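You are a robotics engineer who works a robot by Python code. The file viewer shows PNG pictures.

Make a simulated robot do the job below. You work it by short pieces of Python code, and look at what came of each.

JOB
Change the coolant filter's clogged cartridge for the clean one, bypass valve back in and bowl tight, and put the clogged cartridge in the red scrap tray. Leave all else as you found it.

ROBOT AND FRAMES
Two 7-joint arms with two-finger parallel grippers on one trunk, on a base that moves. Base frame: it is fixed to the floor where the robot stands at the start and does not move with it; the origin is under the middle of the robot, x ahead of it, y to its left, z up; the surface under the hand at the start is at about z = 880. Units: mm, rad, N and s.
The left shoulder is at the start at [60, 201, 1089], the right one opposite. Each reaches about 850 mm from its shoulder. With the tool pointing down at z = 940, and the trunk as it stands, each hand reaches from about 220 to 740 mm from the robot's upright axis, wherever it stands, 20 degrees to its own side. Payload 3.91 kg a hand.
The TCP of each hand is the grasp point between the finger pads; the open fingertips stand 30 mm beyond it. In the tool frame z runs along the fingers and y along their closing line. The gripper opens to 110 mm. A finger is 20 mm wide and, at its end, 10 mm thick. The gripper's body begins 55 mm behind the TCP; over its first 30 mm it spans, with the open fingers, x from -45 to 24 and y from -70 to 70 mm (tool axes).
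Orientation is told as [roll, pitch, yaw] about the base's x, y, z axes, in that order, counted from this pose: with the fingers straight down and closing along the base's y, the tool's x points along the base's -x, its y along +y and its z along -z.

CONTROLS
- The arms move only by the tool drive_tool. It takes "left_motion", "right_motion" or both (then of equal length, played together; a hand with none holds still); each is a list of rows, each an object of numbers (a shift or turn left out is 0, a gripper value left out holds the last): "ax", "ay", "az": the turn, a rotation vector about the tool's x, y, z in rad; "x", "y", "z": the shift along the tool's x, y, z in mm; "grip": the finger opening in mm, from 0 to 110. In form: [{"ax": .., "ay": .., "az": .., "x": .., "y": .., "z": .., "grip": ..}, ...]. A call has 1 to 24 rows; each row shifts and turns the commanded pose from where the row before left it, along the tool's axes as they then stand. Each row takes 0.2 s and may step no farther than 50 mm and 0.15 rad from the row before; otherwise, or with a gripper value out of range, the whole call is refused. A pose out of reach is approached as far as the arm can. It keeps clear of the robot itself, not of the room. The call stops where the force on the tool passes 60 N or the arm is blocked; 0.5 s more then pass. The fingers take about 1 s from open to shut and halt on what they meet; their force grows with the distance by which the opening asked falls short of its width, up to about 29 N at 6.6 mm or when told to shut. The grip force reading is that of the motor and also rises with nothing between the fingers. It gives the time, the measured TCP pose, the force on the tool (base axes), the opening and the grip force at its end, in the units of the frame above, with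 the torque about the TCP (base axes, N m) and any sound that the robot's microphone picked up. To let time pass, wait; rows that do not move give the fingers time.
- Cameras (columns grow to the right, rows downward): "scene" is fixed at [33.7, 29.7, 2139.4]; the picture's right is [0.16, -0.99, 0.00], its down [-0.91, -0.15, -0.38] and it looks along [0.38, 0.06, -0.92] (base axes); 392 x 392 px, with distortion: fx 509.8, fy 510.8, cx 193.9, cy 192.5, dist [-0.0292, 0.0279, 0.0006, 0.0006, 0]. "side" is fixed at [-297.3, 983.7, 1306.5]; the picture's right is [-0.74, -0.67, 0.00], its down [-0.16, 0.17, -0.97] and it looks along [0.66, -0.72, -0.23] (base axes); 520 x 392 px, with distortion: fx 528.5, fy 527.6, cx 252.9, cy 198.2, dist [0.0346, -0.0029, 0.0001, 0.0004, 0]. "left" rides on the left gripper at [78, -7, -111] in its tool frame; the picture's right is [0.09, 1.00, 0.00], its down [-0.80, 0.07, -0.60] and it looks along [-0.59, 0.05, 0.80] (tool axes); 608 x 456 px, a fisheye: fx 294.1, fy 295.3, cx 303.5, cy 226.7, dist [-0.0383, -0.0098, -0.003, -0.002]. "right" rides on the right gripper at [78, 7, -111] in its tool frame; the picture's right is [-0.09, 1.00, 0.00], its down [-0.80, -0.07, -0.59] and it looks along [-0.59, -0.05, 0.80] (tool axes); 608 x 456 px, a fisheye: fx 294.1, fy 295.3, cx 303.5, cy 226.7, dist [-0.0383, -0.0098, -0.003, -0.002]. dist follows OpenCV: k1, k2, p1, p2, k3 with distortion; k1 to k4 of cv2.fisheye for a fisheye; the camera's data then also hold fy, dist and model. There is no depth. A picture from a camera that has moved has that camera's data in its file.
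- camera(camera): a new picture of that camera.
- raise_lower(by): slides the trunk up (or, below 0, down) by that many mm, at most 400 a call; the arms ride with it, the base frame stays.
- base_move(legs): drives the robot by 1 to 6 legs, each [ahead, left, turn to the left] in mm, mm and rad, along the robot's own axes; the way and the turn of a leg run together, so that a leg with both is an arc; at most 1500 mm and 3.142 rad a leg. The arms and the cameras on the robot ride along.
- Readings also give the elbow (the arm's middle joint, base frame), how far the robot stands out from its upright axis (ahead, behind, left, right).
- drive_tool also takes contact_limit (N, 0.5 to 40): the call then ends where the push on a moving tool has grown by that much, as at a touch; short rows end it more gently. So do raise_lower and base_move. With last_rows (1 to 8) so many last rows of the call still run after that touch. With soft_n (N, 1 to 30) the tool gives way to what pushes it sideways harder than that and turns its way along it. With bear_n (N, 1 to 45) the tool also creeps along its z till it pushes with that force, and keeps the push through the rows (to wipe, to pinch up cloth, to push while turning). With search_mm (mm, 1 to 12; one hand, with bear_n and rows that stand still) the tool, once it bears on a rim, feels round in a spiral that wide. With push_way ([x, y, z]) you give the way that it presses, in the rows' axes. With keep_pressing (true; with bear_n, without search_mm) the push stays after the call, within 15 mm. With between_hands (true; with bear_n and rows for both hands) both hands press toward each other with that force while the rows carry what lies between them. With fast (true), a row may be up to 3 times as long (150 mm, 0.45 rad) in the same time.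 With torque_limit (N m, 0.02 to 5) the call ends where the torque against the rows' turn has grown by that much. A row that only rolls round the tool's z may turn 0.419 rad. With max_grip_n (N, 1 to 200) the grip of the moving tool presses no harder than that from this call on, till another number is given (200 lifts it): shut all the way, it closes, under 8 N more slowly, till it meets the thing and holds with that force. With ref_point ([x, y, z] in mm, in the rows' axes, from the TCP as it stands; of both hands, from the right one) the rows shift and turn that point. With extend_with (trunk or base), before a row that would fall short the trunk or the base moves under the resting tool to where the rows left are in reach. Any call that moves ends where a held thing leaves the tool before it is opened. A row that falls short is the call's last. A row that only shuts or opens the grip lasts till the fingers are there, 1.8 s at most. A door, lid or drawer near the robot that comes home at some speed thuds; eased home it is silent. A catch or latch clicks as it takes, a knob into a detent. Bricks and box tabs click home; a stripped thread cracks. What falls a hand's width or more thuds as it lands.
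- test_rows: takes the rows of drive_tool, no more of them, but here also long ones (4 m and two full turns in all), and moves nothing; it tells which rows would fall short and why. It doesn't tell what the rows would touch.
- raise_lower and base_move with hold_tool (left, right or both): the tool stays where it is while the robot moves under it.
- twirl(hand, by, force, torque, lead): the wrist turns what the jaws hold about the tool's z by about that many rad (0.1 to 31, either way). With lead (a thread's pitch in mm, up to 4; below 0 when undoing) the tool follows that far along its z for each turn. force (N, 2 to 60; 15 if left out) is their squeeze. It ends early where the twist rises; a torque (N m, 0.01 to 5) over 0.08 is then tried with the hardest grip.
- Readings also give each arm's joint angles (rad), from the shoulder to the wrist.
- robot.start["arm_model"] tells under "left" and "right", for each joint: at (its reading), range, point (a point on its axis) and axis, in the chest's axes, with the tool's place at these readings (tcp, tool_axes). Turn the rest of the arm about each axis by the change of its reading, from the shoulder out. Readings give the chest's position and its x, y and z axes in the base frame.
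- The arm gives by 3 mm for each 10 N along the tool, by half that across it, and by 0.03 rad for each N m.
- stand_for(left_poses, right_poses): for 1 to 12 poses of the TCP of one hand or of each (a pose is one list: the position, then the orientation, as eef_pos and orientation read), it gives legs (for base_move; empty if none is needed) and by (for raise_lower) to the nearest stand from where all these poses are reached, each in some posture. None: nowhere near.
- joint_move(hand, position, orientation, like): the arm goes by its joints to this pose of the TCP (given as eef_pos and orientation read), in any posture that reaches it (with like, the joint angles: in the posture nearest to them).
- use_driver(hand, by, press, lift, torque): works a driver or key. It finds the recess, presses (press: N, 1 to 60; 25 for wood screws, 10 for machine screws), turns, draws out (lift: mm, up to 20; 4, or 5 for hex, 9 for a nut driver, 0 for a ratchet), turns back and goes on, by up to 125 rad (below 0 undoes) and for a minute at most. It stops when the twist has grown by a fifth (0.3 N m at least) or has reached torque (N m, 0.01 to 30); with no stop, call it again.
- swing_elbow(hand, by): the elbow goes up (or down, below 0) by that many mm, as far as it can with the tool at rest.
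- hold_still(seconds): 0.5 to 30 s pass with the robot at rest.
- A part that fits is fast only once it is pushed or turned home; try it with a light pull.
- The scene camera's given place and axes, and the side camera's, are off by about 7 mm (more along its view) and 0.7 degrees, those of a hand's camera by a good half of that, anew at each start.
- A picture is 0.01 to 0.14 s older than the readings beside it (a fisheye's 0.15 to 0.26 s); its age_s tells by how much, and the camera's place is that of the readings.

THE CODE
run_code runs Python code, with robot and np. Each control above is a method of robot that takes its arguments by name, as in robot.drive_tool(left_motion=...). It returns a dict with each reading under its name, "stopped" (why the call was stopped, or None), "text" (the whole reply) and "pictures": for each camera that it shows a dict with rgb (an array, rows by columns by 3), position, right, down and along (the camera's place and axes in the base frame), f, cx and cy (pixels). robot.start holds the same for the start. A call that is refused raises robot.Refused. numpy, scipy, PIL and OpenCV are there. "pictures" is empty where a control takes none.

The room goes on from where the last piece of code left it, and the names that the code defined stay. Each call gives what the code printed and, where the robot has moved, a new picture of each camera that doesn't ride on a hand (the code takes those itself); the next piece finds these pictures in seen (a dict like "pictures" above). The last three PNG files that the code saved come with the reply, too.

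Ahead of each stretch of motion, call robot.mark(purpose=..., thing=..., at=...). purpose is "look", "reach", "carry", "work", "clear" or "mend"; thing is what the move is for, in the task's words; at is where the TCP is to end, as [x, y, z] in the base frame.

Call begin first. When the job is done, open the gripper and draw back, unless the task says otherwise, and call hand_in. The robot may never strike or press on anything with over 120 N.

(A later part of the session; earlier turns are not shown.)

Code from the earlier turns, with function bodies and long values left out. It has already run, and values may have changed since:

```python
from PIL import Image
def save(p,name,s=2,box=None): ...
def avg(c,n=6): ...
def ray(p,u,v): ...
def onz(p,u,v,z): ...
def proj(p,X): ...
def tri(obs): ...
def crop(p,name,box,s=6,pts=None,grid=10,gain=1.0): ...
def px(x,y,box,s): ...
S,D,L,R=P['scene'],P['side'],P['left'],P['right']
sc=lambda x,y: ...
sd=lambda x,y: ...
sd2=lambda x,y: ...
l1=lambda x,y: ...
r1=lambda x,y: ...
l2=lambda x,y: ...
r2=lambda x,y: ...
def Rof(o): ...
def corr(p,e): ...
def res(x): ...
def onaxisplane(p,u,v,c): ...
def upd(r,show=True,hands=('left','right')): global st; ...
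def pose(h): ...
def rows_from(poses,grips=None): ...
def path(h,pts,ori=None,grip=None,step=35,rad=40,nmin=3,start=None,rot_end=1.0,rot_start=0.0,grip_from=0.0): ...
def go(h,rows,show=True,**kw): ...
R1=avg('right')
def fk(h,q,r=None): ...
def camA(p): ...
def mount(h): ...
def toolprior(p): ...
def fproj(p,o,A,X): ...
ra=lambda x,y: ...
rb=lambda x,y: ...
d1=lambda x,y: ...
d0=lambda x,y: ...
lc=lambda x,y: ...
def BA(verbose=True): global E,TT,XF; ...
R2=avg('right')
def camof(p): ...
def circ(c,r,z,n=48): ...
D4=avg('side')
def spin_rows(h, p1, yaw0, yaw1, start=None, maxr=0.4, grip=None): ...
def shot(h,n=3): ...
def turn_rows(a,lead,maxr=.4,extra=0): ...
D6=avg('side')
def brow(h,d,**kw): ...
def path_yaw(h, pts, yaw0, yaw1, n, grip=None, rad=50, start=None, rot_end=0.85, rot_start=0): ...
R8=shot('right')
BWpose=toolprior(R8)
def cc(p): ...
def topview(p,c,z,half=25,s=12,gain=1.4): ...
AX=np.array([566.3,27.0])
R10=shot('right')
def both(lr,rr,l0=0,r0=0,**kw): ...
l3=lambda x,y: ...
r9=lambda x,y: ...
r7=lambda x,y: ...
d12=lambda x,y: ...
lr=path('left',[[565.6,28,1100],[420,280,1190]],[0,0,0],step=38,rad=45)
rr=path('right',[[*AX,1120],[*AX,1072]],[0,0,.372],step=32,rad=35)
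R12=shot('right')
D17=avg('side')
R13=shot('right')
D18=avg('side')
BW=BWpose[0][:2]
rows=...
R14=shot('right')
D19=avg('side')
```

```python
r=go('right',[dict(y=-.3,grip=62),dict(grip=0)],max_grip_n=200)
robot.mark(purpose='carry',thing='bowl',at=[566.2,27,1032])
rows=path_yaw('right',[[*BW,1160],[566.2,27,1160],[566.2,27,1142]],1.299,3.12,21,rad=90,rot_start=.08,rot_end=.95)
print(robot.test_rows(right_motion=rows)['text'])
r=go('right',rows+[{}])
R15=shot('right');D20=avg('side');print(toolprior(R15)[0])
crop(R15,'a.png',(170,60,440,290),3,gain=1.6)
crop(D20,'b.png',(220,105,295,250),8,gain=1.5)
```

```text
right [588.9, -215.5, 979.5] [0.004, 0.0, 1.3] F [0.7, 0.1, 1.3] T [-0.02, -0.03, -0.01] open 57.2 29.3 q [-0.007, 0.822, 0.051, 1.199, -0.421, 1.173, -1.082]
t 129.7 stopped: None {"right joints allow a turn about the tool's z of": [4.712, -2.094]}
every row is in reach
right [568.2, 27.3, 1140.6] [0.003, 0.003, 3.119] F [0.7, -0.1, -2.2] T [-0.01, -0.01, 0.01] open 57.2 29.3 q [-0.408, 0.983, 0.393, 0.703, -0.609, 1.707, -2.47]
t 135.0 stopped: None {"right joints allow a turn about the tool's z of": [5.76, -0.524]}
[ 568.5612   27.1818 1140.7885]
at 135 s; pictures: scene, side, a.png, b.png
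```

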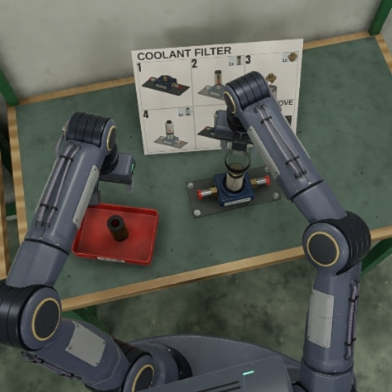

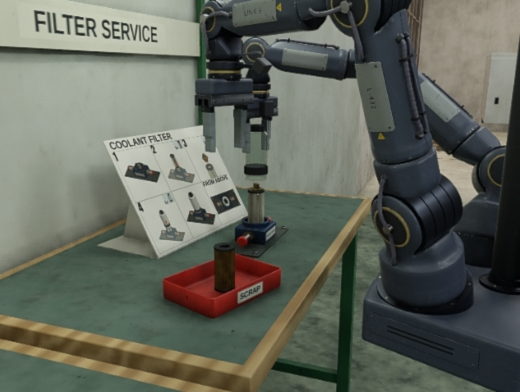

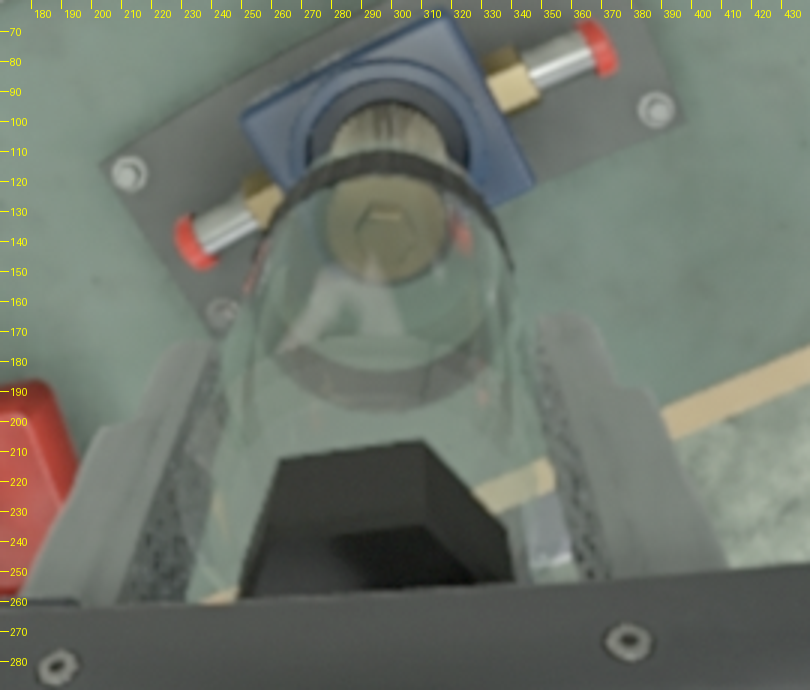

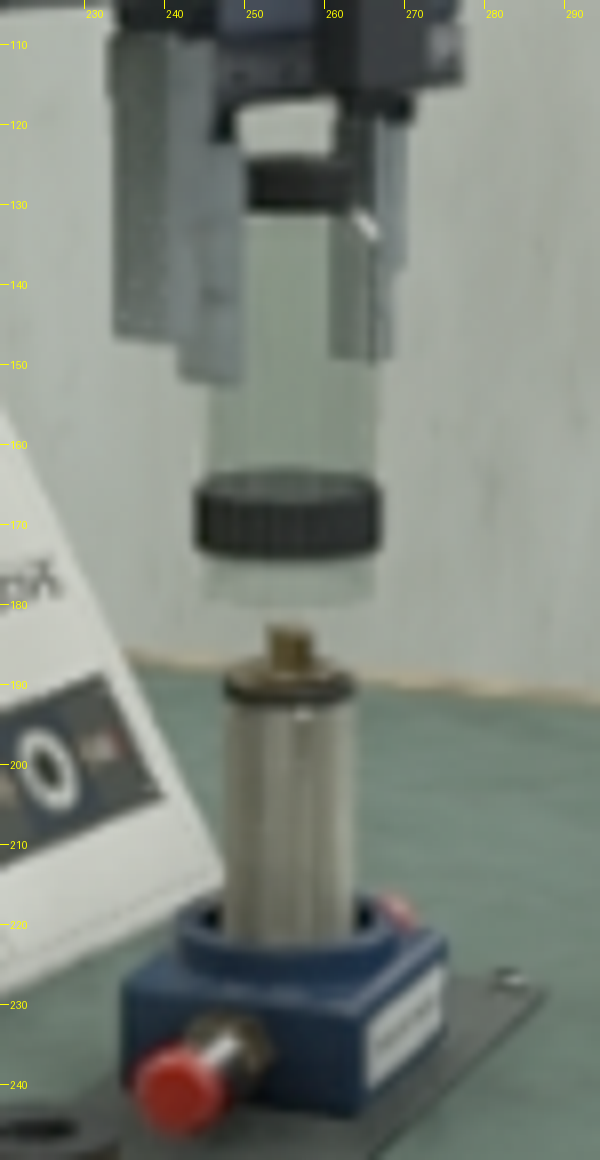

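```python
rows=path('right',[[566.4,27.1,1125],[566.4,27.1,1044]],[0,0,3.12],start=toolprior(R15),rad=8,nmin=12,rot_end=.2)
r=go('right',rows,contact_limit=5)
R16=shot('right');D21=avg('side');print(toolprior(R16)[0])
crop(R16,'a.png',(200,70,400,270),4.5,gain=1.8,pts=fproj(R16,*camof(R16),circ(AX,35,936.5)))
crop(D21,'b.png',(225,140,290,235),11,gain=1.5)
```

```text
right [563.1, 26.1, 1045.6] [-0.003, -0.001, 3.119] F [0.4, 0.3, -1.6] T [0.01, -0.02, 0.0] open 57.2 28.7 q [-0.318, 0.993, 0.38, 0.991, -0.616, 1.431, -2.395]
t 139.6 stopped: None {"right joints allow a turn about the tool's z of": [5.934, -0.698]}
[ 562.943    25.7944 1045.522 ]
at 140 s; pictures: scene, side, a.png, b.png
```

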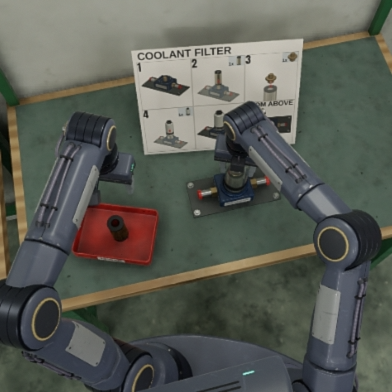

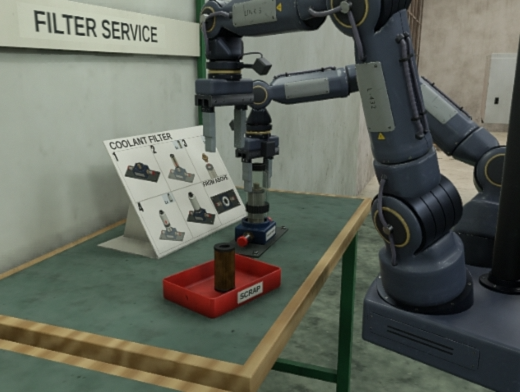

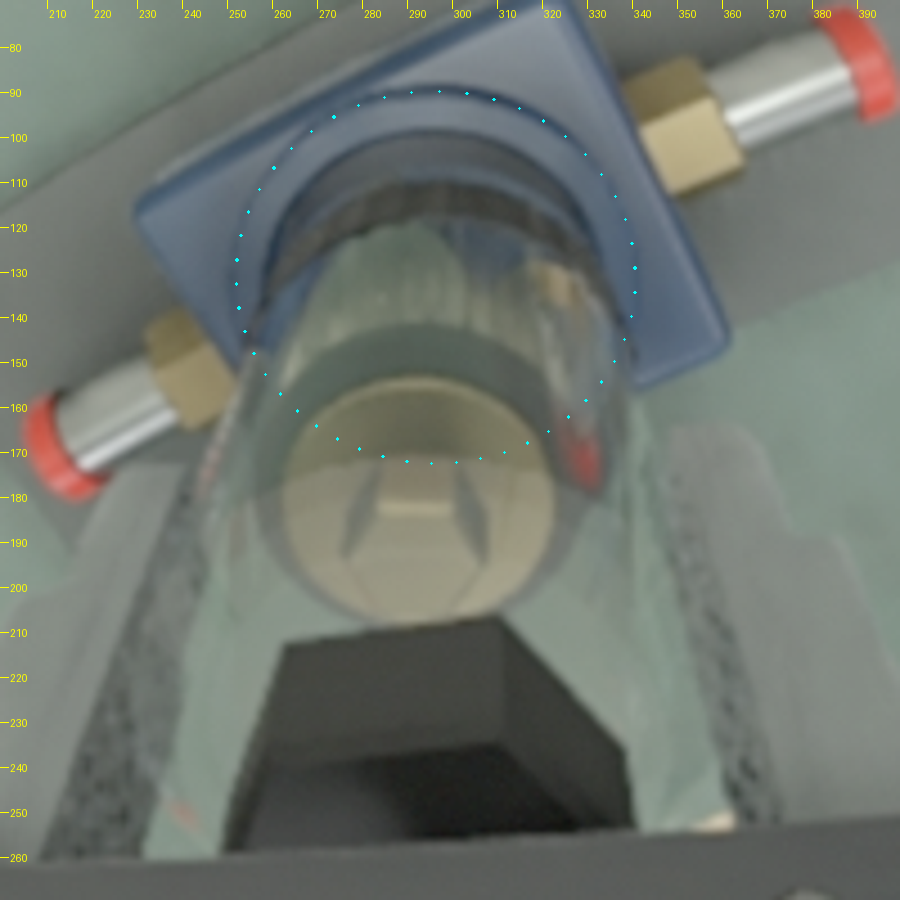

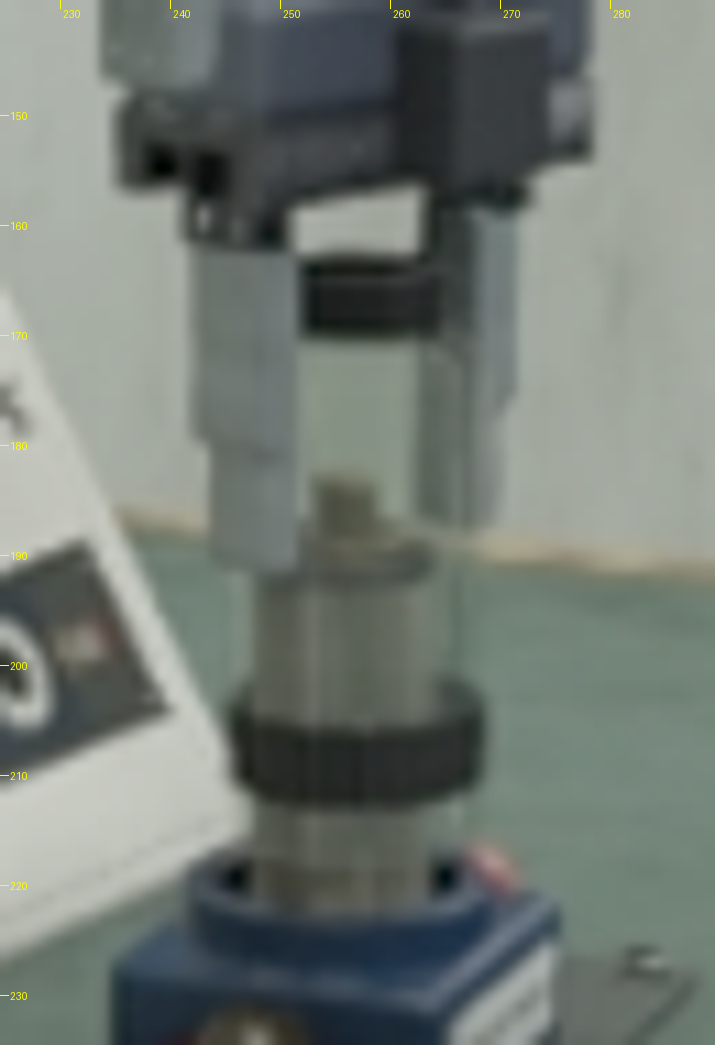

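```python
r=go('right',[brow('right',[1.6,.6,-2]),brow('right',[1.2,.5,-2.5]),{}])
R17=shot('right');tp=toolprior(R17);print(tp[0], 'mouth',tp[0]+tp[1]@[-.3,0,99.5])
off=AX-(tp[0]+tp[1]@[-.3,0,99.5])[:2]
if np.linalg.norm(off)<1.6:
    r=go('right',[brow('right',[*(off*.7),-1.5])]+[dict(z=2)]*7,contact_limit=5)
    R17=shot('right');print(toolprior(R17)[0])
D22=avg('side')
crop(R17,'a.png',(200,70,400,270),4.5,gain=1.8,pts=fproj(R17,*camof(R17),circ(AX,35,936.5)))
crop(D22,'b.png',(225,140,290,235),11,gain=1.5)
```

```text
right [566.0, 26.2, 1039.2] [-0.003, -0.001, 3.119] F [-0.4, 0.0, -0.9] T [-0.01, 0.01, 0.01] open 57.2 28.6 q [-0.318, 1.009, 0.377, 0.981, -0.618, 1.424, -2.396]
t 140.2 stopped: None {"right joints allow a turn about the tool's z of": [5.934, -0.698]}
[ 565.8805   26.4389 1039.3453] mouth [565.6179  26.718  939.8456]
right [567.7, 27.3, 1032.7] [-0.001, 0.001, 3.119] F [2.7, 1.1, 0.1] T [-0.16, 0.0, -0.01] open 57.2 28.8 q [-0.314, 1.016, 0.374, 0.991, -0.621, 1.407, -2.393]
t 142.0 stopped: stopped in row 6 (right hand): the force on the tool changed by as much as was asked; the commanded pose now lies on the row's line, as far along as the tool got {"right joints allow a turn about the tool's z of": [5.934, -0.698], 'stopped in row 6 (right hand)': "the force on the tool changed by as much as was asked; the commanded pose now lies on the row's line, as far along as the tool got"}
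[ 568.0396   27.0055 1032.5779]
at 142 s; pictures: scene, side, a.png, b.png
```

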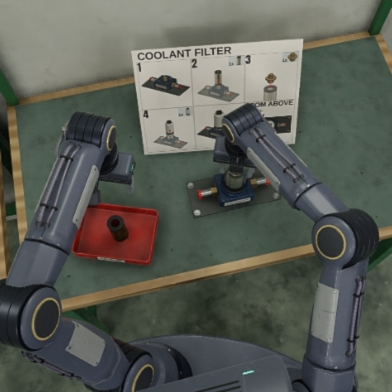

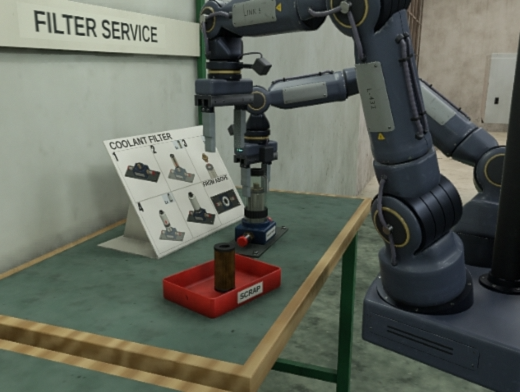

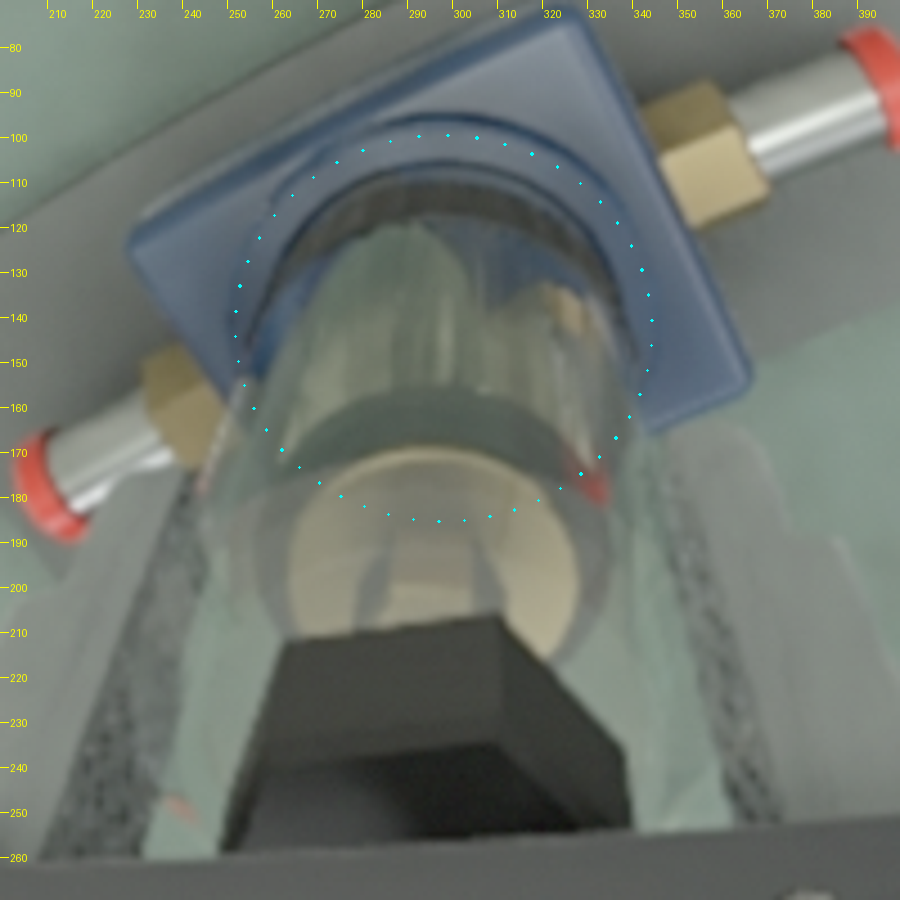

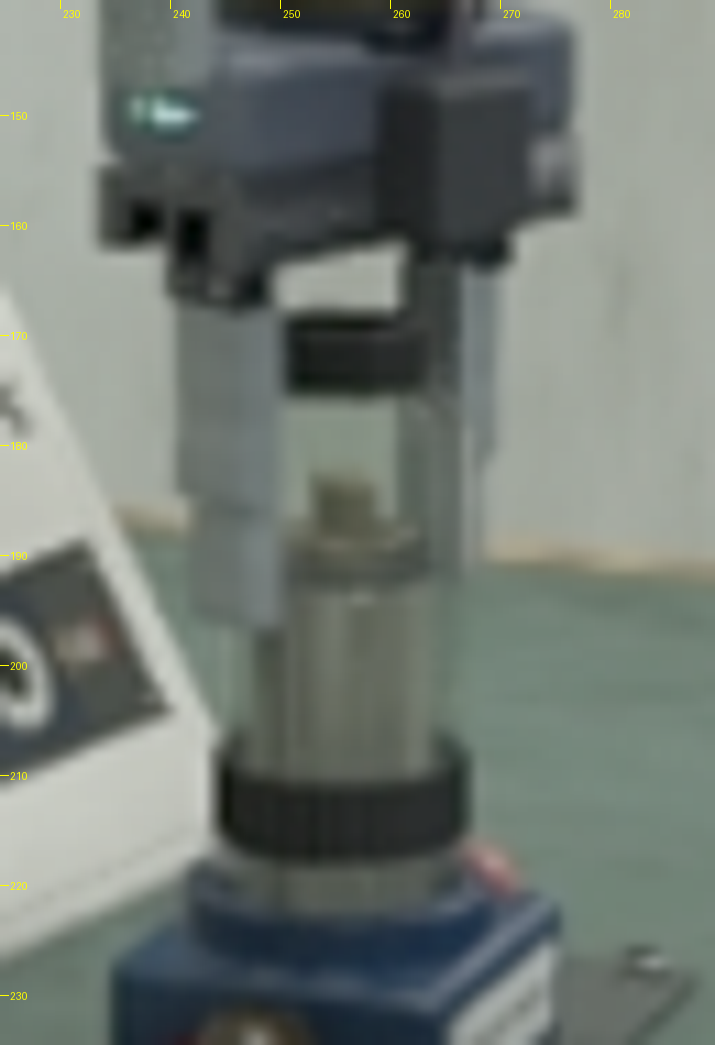

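```python
robot.mark(purpose='work',thing='bowl',at=[566.4,27,1024])
r=go('right',[brow('right',[-.3,0,-2.5])]+turn_rows(4.7,2),torque_limit=.5)
turned=4.7 if not r['stopped'] else None
R18=shot('right');D23=avg('side');print(toolprior(R18)[0])
def knobrow(p):
    # sub-pixel row of the collar's lower edge in the side picture
    g=p['rgb'][205:228,251:260].astype(float).mean((1,2)); return g.round(0)
for n,p in (('tight',D),('3.27',D4),('3.87',D6),('set',D22),('now',D23)): print(n,knobrow(p))
crop(R18,'a.png',(200,70,400,270),4,gain=1.8)
crop(D23,'b.png',(225,140,290,235),11,gain=1.5)
```

```text
right [566.3, 27.5, 1030.9] [0.0, 0.002, -1.574] F [-3.4, 1.0, 4.2] T [-0.29, -0.11, 0.03] open 57.2 28.7 q [-0.714, 1.051, -0.531, 0.984, 0.14, 1.321, 1.929]
t 145.4 stopped: None {"right joints allow a turn about the tool's z of": [1.222, -5.411]}
[ 566.7784   28.4871 1030.8046]
tight [43. 43. 43. 43. 42. 42. 42. 42. 41. 26. 15. 15. 16. 15. 15. 15. 25. 38. 36. 27. 21. 20. 24.]
3.27 [42. 42. 42. 41. 42. 42. 34. 19. 16. 16. 16. 16. 15. 18. 32. 39. 40. 39. 29. 24. 21. 20. 22.]
3.87 [42. 42. 42. 41. 42. 40. 26. 16. 16. 16. 16. 15. 15. 25. 39. 39. 40. 39. 29. 24. 21. 20. 22.]
set [59. 58. 56. 56. 56. 50. 27. 15. 15. 15. 15. 14. 14. 28. 49. 50. 49. 47. 33. 24. 20. 19. 21.]
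now [59. 58. 57. 57. 57. 57. 41. 20. 15. 16. 16. 16. 15. 19. 39. 50. 51. 48. 33. 24. 20. 20. 21.]
at 145 s; pictures: scene, side, a.png, b.png
```

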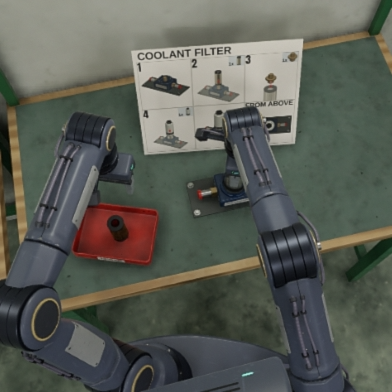

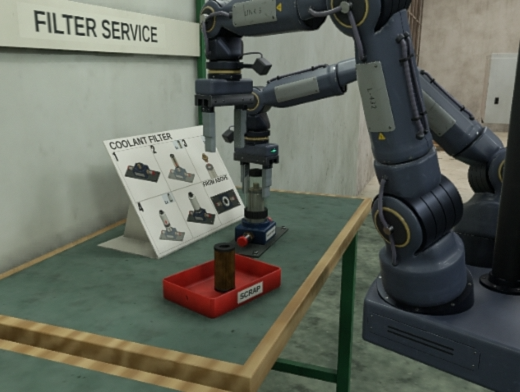

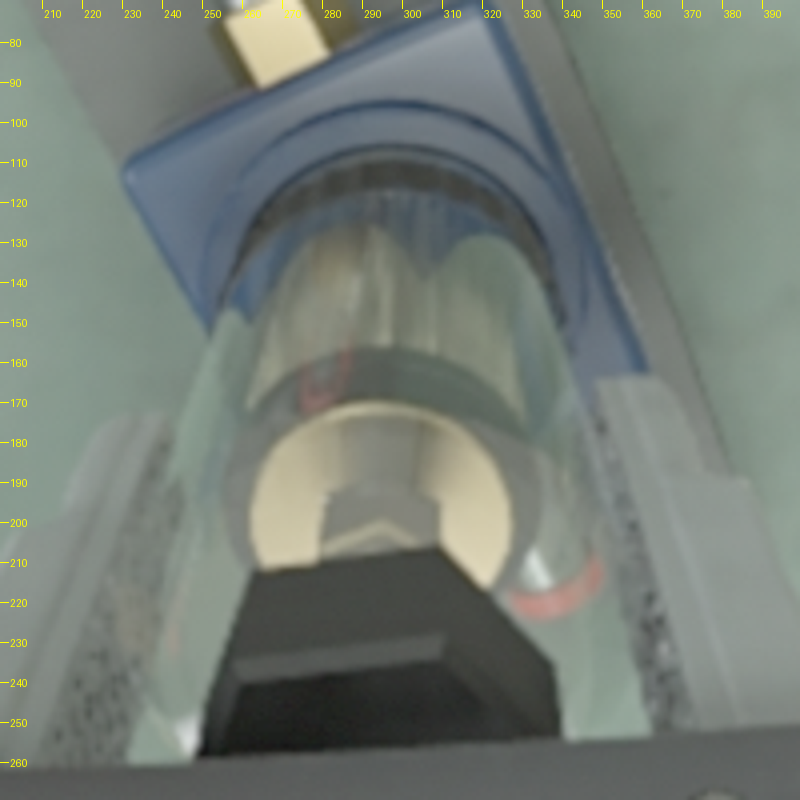

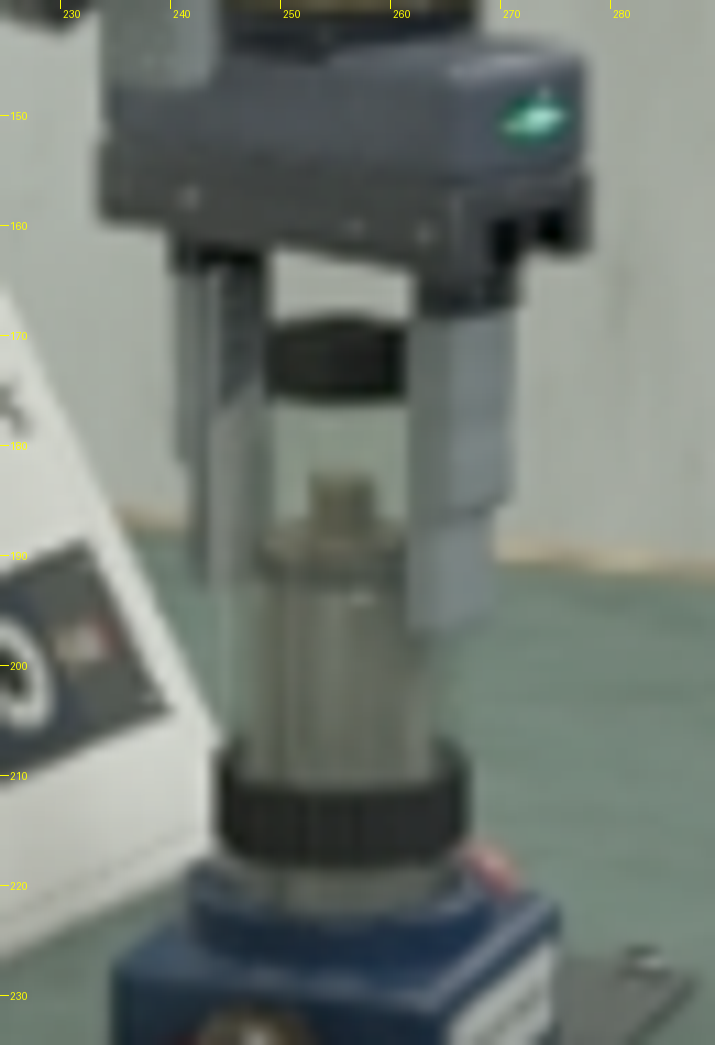

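```python
for i in range(4):
    first=[brow('right',[-.5,0,2],grip=68)] if i==0 else []
    r=go('right',first+[dict(grip=68)]+turn_rows(-4.4,0)+[dict(grip=0)],show=False)
    print('grip',r['right_eef_pos'],r['right_wrist_force'],r['right_opening'],r['stopped'])
    if r['stopped'] or np.linalg.norm(r['right_wrist_force'])>12: break
    r=go('right',turn_rows(4.4,2),torque_limit=.4)
    if r['stopped'] or np.linalg.norm(r['right_wrist_force'])>12: break
    turned+=4.4
print(turned)
R19=shot('right');D24=avg('side');print(knobrow(D24))
crop(R19,'a.png',(200,70,400,270),4,gain=1.8)
crop(D24,'b.png',(225,140,290,235),11,gain=1.5)
```

```text
grip [566.8, 26.1, 1031.6] [-1.4, 0.7, -0.5] 57.2 None
right [565.0, 28.3, 1029.1] [-0.001, -0.002, -1.582] F [-1.7, 2.9, -0.8] T [-0.29, -0.04, 0.06] open 57.2 28.8 q [-0.712, 1.047, -0.52, 0.99, 0.127, 1.314, 1.943]
t 153.0 stopped: None {"right joints allow a turn about the tool's z of": [1.222, -5.411]}
grip [568.4, 28.1, 1029.5] [3.1, 2.0, -0.7] 57.6 None
right [566.7, 28.0, 1029.9] [0.002, 0.002, -1.584] F [-1.4, 2.2, 0.2] T [0.0, 0.02, 0.06] open 57.6 28.6 q [-0.71, 1.044, -0.51, 0.997, 0.119, 1.306, 1.95]
t 160.7 stopped: None {"right joints allow a turn about the tool's z of": [1.222, -5.411]}
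grip [567.0, 27.6, 1028.7] [-0.9, 0.8, 0.2] 57.2 None
right [566.2, 27.5, 1027.2] [0.001, 0.001, -1.583] F [-2.1, 3.0, -0.1] T [-0.01, -0.03, 0.06] open 57.2 28.6 q [-0.714, 1.049, -0.524, 0.997, 0.133, 1.307, 1.939]
t 168.3 stopped: None {"right joints allow a turn about the tool's z of": [1.222, -5.411]}
grip [565.6, 27.8, 1027.2] [-1.3, -2.0, 0.0] 57.6 None
right [566.4, 26.8, 1028.5] [0.001, -0.001, -1.582] F [-2.1, 0.4, 0.7] T [0.06, -0.06, 0.01] open 57.6 29.4 q [-0.709, 1.047, -0.513, 0.997, 0.124, 1.306, 1.944]
t 176.1 stopped: None {"right joints allow a turn about the tool's z of": [1.222, -5.411]}
22.300000000000004
[61. 60. 60. 60. 59. 58. 57. 57. 48. 22. 14. 15. 15. 15. 13. 18. 41. 46. 30. 21. 20. 20. 21.]
at 176 s; pictures: scene, side, a.png, b.png
```

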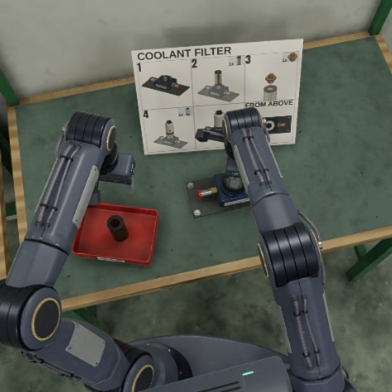

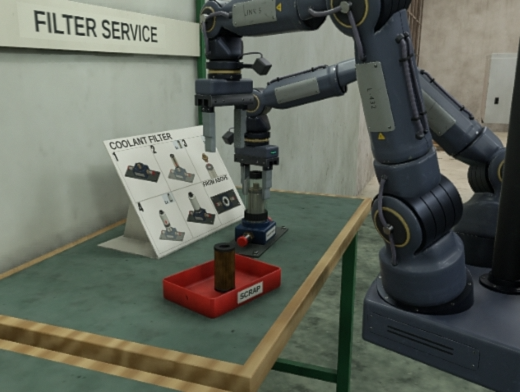

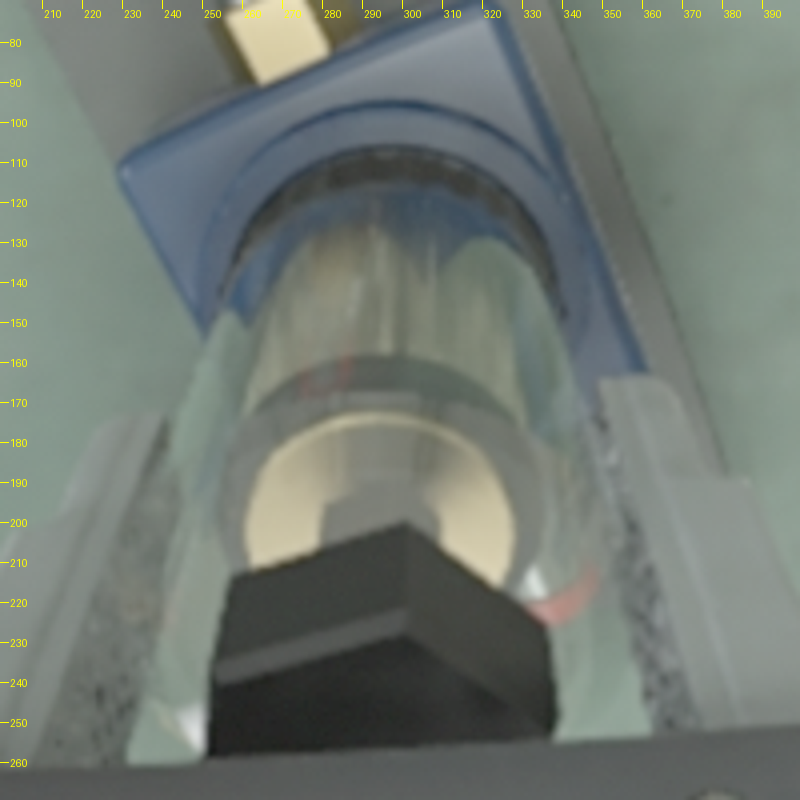

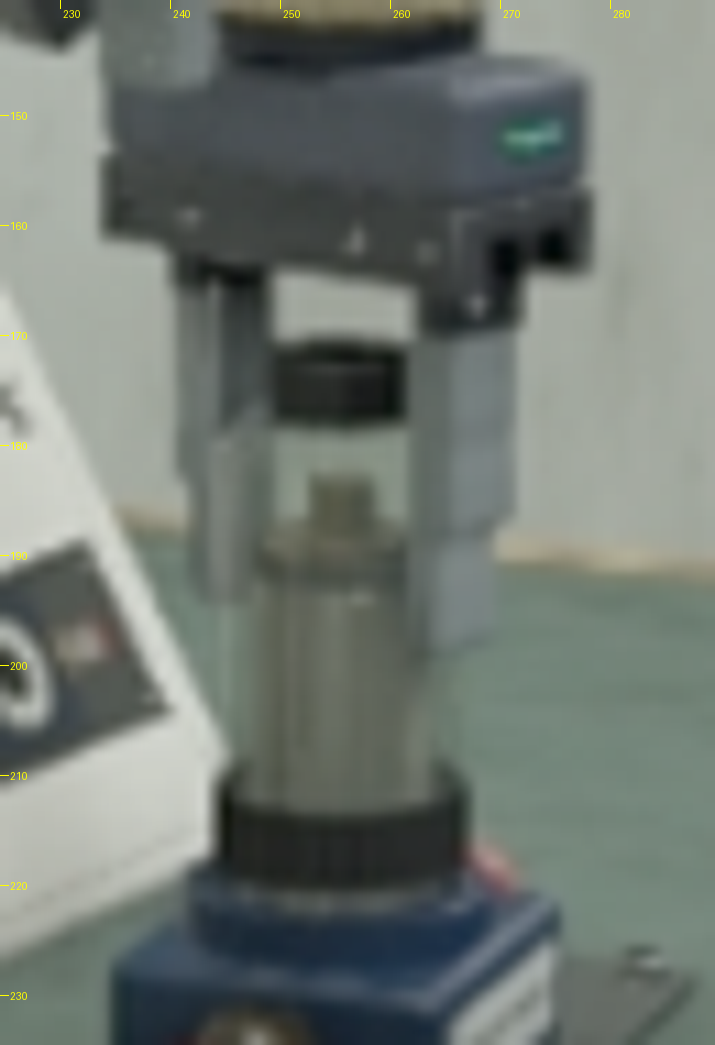

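```python
r=go('right',[dict(grip=68)]+turn_rows(-4.0,0,extra=2)+[dict(grip=0)])
y0=r['right_orientation'][2]
rows=[dict(az=a,z=a/np.pi) for a in [.12,.28,.38,.38,.38,.35,.25,.18,.12,.1]+[.08]*14]
r=go('right',rows,torque_limit=.4)
print('turned',y0-r['right_orientation'][2])
R20=shot('right');D25=avg('side');print(knobrow(D25));print(knobrow(D))
Image.fromarray(np.hstack([topview(R1,AX,1058,30,10,2),topview(R20,AX,1058,30,10,2)])).save('a.png')
```

```text
right [565.7, 27.1, 1023.2] [0.004, -0.003, 2.426] F [3.5, 0.8, -0.8] T [0.02, -0.04, -0.01] open 57.2 29.0 q [-0.349, 1.014, 0.284, 1.0, -0.552, 1.374, -1.726]
t 180.6 stopped: None {"right joints allow a turn about the tool's z of": [5.236, -1.396]}
right [566.5, 26.9, 1022.7] [0.004, -0.004, -0.333] F [-3.6, 0.2, 0.7] T [-0.01, -0.03, -0.14] open 57.2 28.7 q [-0.593, 1.009, -0.251, 1.007, -0.106, 1.288, 0.813]
t 184.5 stopped: stopped in row 14 (right hand): the torque grew by the amount asked; the commanded pose is now the measured one {"right joints allow a turn about the tool's z of": [2.443, -4.189], 'stopped in row 14 (right hand)': 'the torque grew by the amount asked; the commanded pose is now the measured one'}
turned 2.7590000000000003
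[62. 61. 60. 60. 60. 58. 57. 57. 55. 29. 15. 14. 15. 14. 14. 14. 22. 39. 29. 22. 20. 20. 21.]
[43. 43. 43. 43. 42. 42. 42. 42. 41. 26. 15. 15. 16. 15. 15. 15. 25. 38. 36. 27. 21. 20. 24.]
at 184 s; pictures: scene, side, a.png
```

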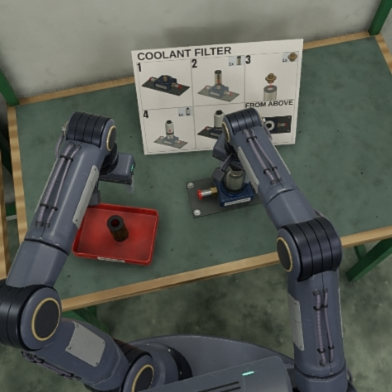

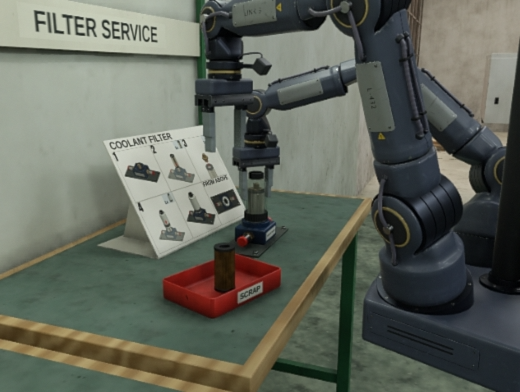

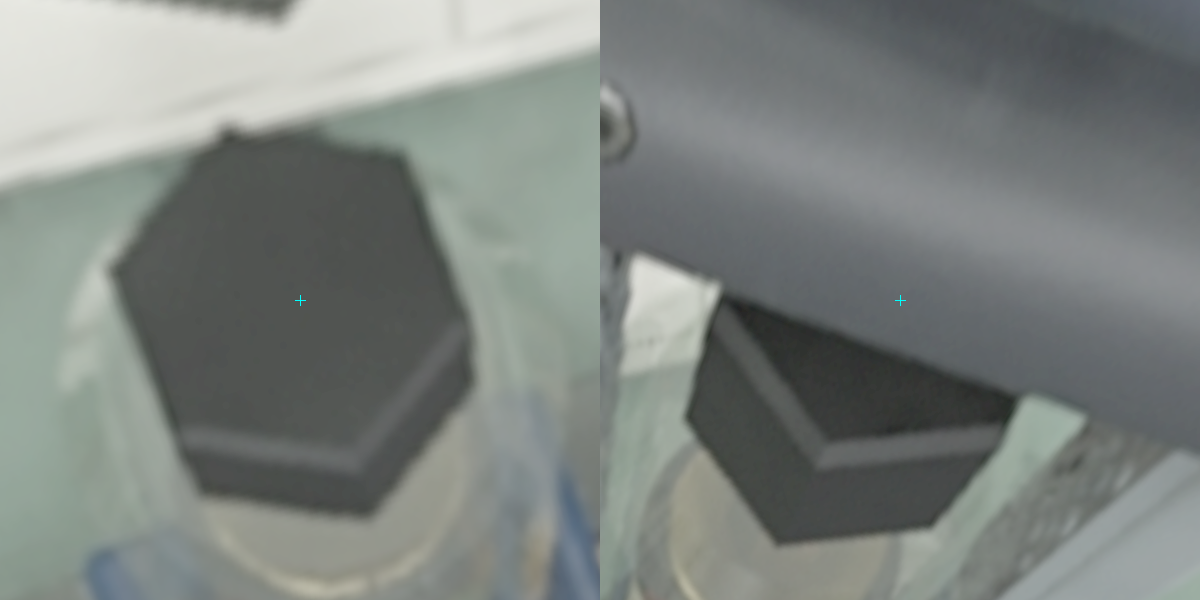

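```python
r=go('right',[dict(az=.02)]*4+[{},{}],torque_limit=1.1)
print(r['text'][-200:])
R21=shot('right')
Image.fromarray(np.hstack([topview(R20,AX,1058,30,10,2),topview(R21,AX,1058,30,10,2)])).save('a.png')
crop(R20,'b.png',(230,180,360,270),6,gain=1.8);crop(R21,'c.png',(230,180,360,270),6,gain=1.8)
```

```text
right [566.5, 26.9, 1022.7] [0.003, -0.003, -0.387] F [-2.4, -2.3, 2.3] T [0.02, 0.0, 0.35] open 57.2 28.5 q [-0.599, 1.012, -0.262, 1.005, -0.098, 1.288, 0.862]
t 185.7 stopped: None {'left_mean force': [-0.13, 0.2, 0.0], 'right_mean force': [-1.78, -1.42, 1.94], "right joints allow a turn about the tool's z of": [2.443, -4.189]}
bot x, y, heading: [2.7, -2.5, -0.004]
stands out: [616.0, 287.0, 370.0, 297.0]
chest position: [2.7, -0.1, 1089.8]
chest axes: [[1.0, -0.0001, -0.0017], [0.0001, 1.0, -0.0007], [0.0017, 0.0007, 1.0]]
at 186 s; pictures: scene, side, a.png, b.png, c.png
```

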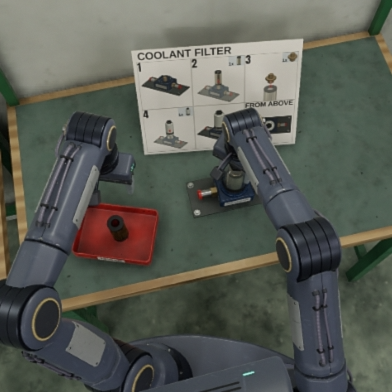

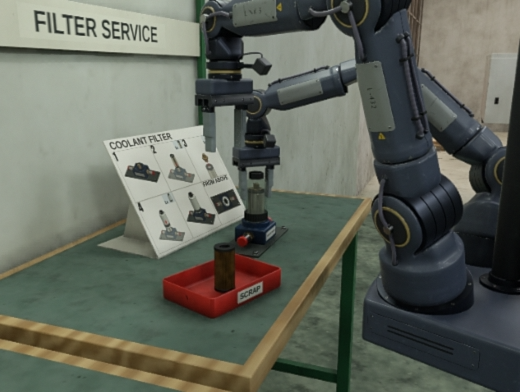

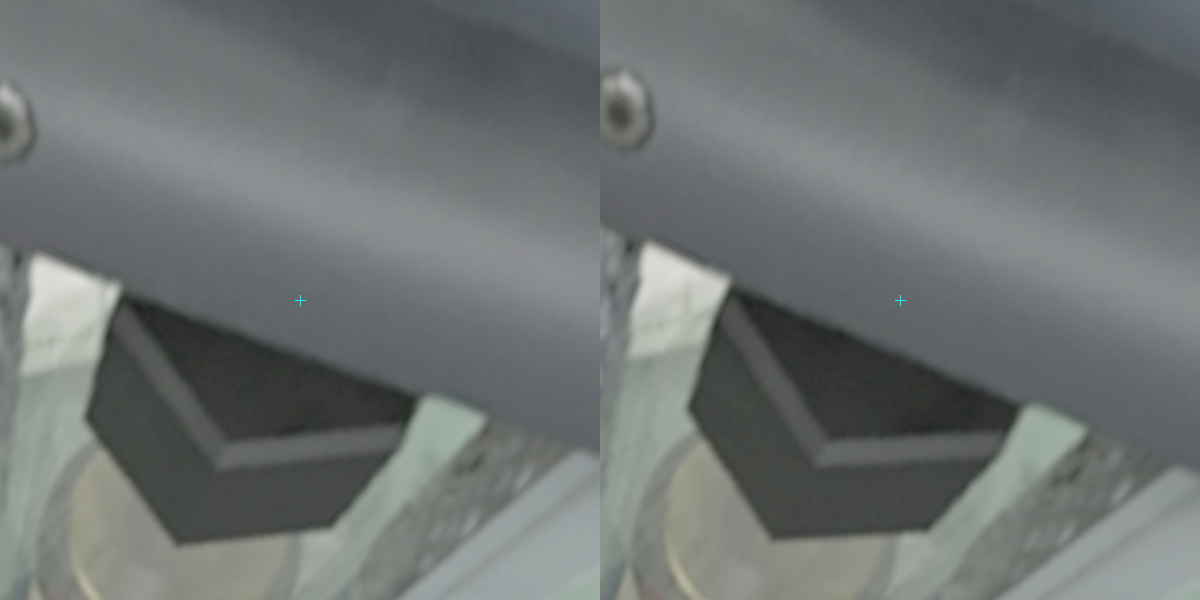

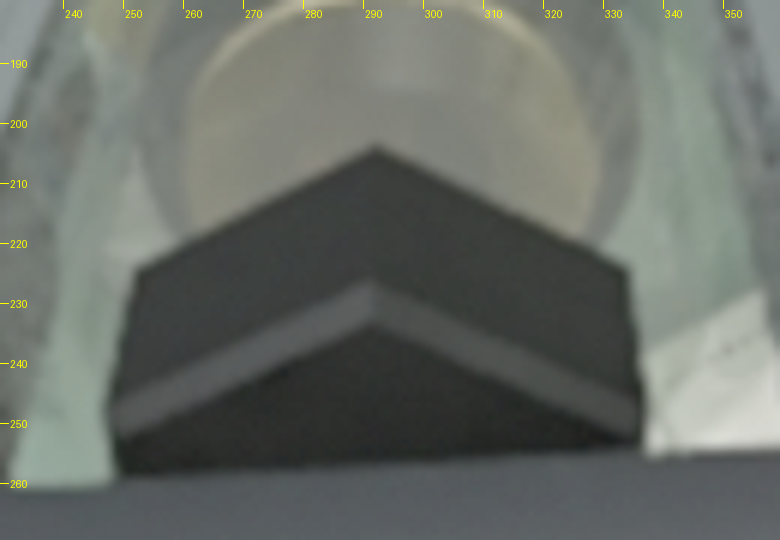

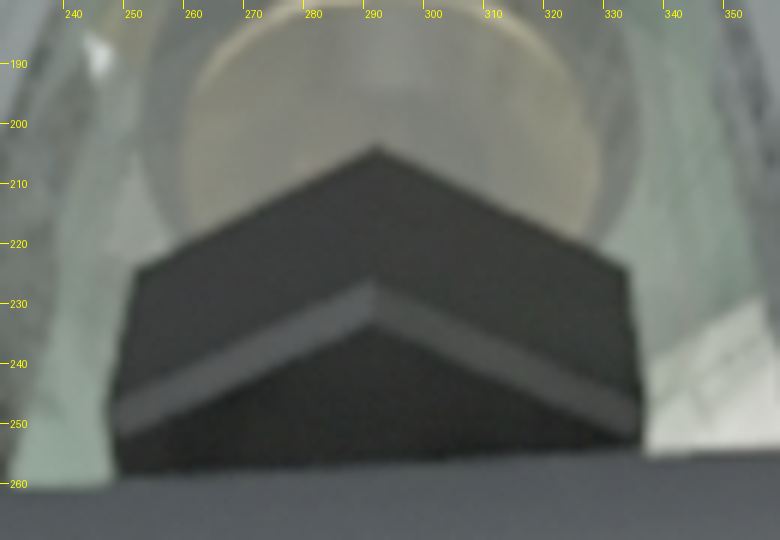

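```python
r=go('right',[dict(az=.025)]*9+[{},{}],torque_limit=.5)
R22=shot('right')
Image.fromarray(np.hstack([topview(R2,AX,1058,30,10,2),topview(R22,AX,1058,30,10,2)])).save('a.png')
crop(R22,'c.png',(230,180,360,270),6,gain=1.8)
```

```text
right [566.2, 27.1, 1022.7] [0.001, -0.002, -0.42] F [-1.1, -1.1, -0.3] T [-0.04, -0.04, -0.16] open 57.4 28.8 q [-0.604, 1.011, -0.269, 1.009, -0.094, 1.286, 0.892]
t 186.8 stopped: stopped in row 3 (right hand): the torque grew by the amount asked; the commanded pose is now the measured one {"right joints allow a turn about the tool's z of": [2.443, -4.189], 'stopped in row 3 (right hand)': 'the torque grew by the amount asked; the commanded pose is now the measured one'}
at 187 s; pictures: scene, side, a.png, c.png
```

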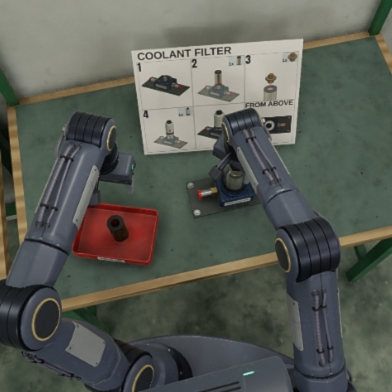

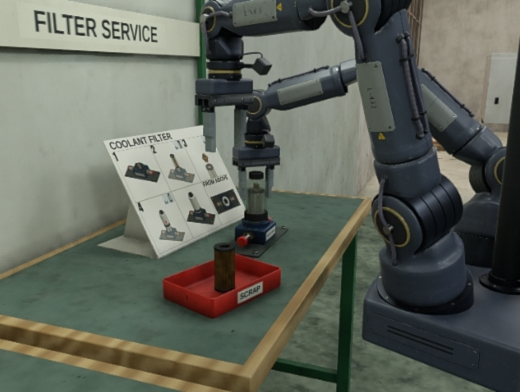

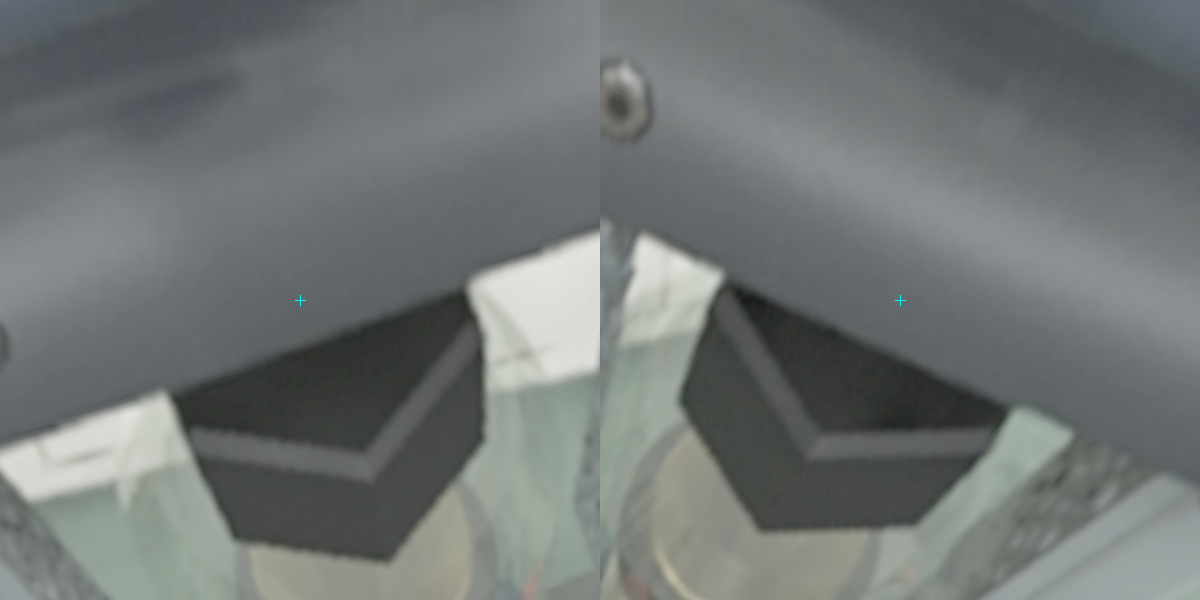

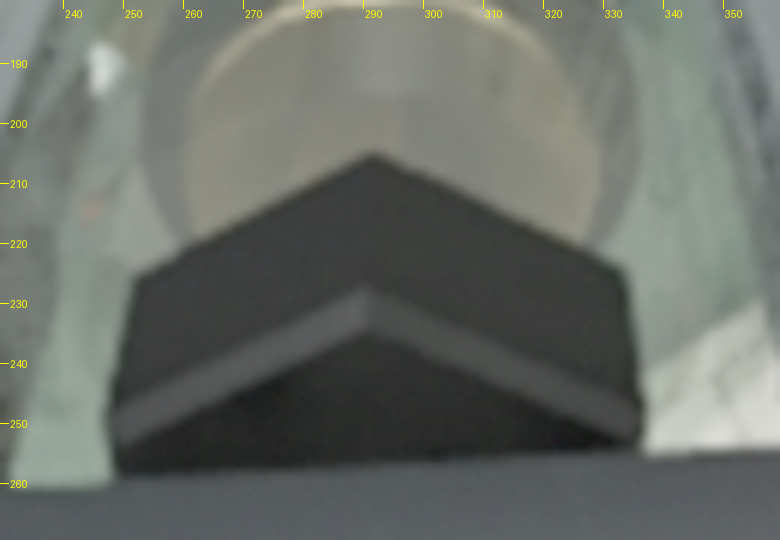

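```python
r=go('right',[dict(az=.02)]*3+[{},{}])
R23=shot('right')
Image.fromarray(np.hstack([topview(R22,AX,1058,30,10,2),topview(R23,AX,1058,30,10,2)])).save('a.png')
crop(R23,'c.png',(230,180,360,270),6,gain=1.8)
```

```text
right [565.1, 26.5, 1023.7] [0.002, -0.006, -0.432] F [2.1, 0.9, -0.2] T [0.0, -0.01, 1.07] open 57.4 29.1 q [-0.607, 1.009, -0.272, 1.014, -0.093, 1.285, 0.904]
t 187.8 stopped: None {'left_mean force': [0.02, -0.14, 0.1], 'right_mean force': [2.65, 0.58, 0.02], "right joints allow a turn about the tool's z of": [2.443, -4.363]}
at 188 s; pictures: scene, side, a.png, c.png
```

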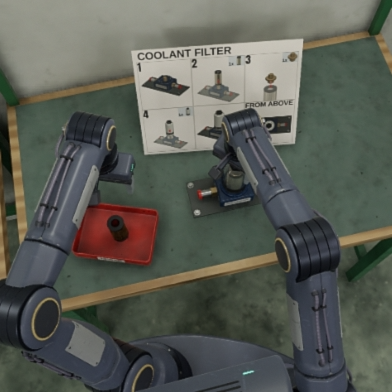

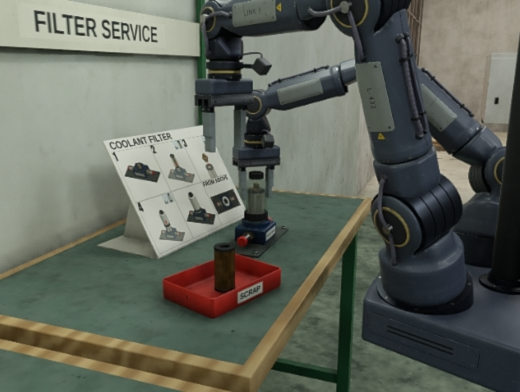

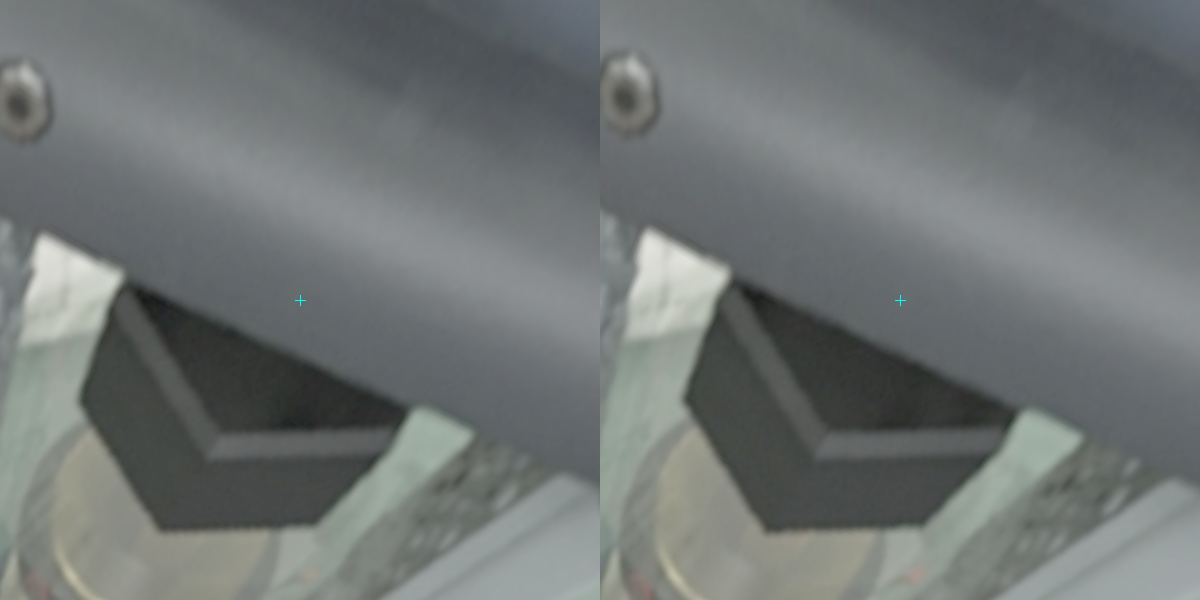

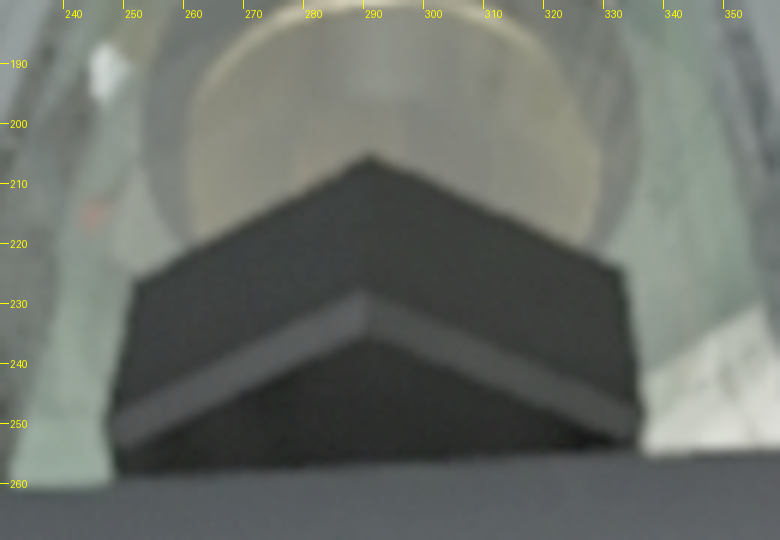

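```python
robot.mark(purpose='clear',thing='bowl',at=[430,-160,1220])
r=go('right',[dict(grip=80)],show=False)
r=go('right',path('right',[[566,27,1140],[430,-160,1220]],[0,0,0],step=36,rad=40,grip=110,rot_start=.2))
D26=avg('side');S26=avg('scene')
print(knobrow(D26));print(knobrow(D))
a=np.hstack([D['rgb'][160:260,215:295],D26['rgb'][160:260,215:295]]);crop({'rgb':a},'a.png',(0,0,160,100),8,grid=0,gain=1.5)
crop(S26,'b.png',(50,30,380,290),3.5,grid=0)
crop(D26,'c.png',(90,110,380,330),4,grid=0)
```

```text
right [428.9, -159.3, 1219.3] [-0.001, 0.001, -0.007] F [0.2, -0.4, -0.1] T [0.02, 0.02, 0.02] open 109.9 0.0 q [-0.597, 0.265, -0.257, 1.396, -0.262, 1.606, 0.356]
t 192.1 stopped: None {"right joints allow a turn about the tool's z of": [2.793, -3.491]}
[62. 61. 61. 60. 59. 58. 57. 57. 56. 30. 14. 14. 15. 14. 14. 14. 26. 42. 38. 26. 20. 19. 23.]
[43. 43. 43. 43. 42. 42. 42. 42. 41. 26. 15. 15. 16. 15. 15. 15. 25. 38. 36. 27. 21. 20. 24.]
at 192 s; pictures: scene, side, a.png, b.png, c.png
```

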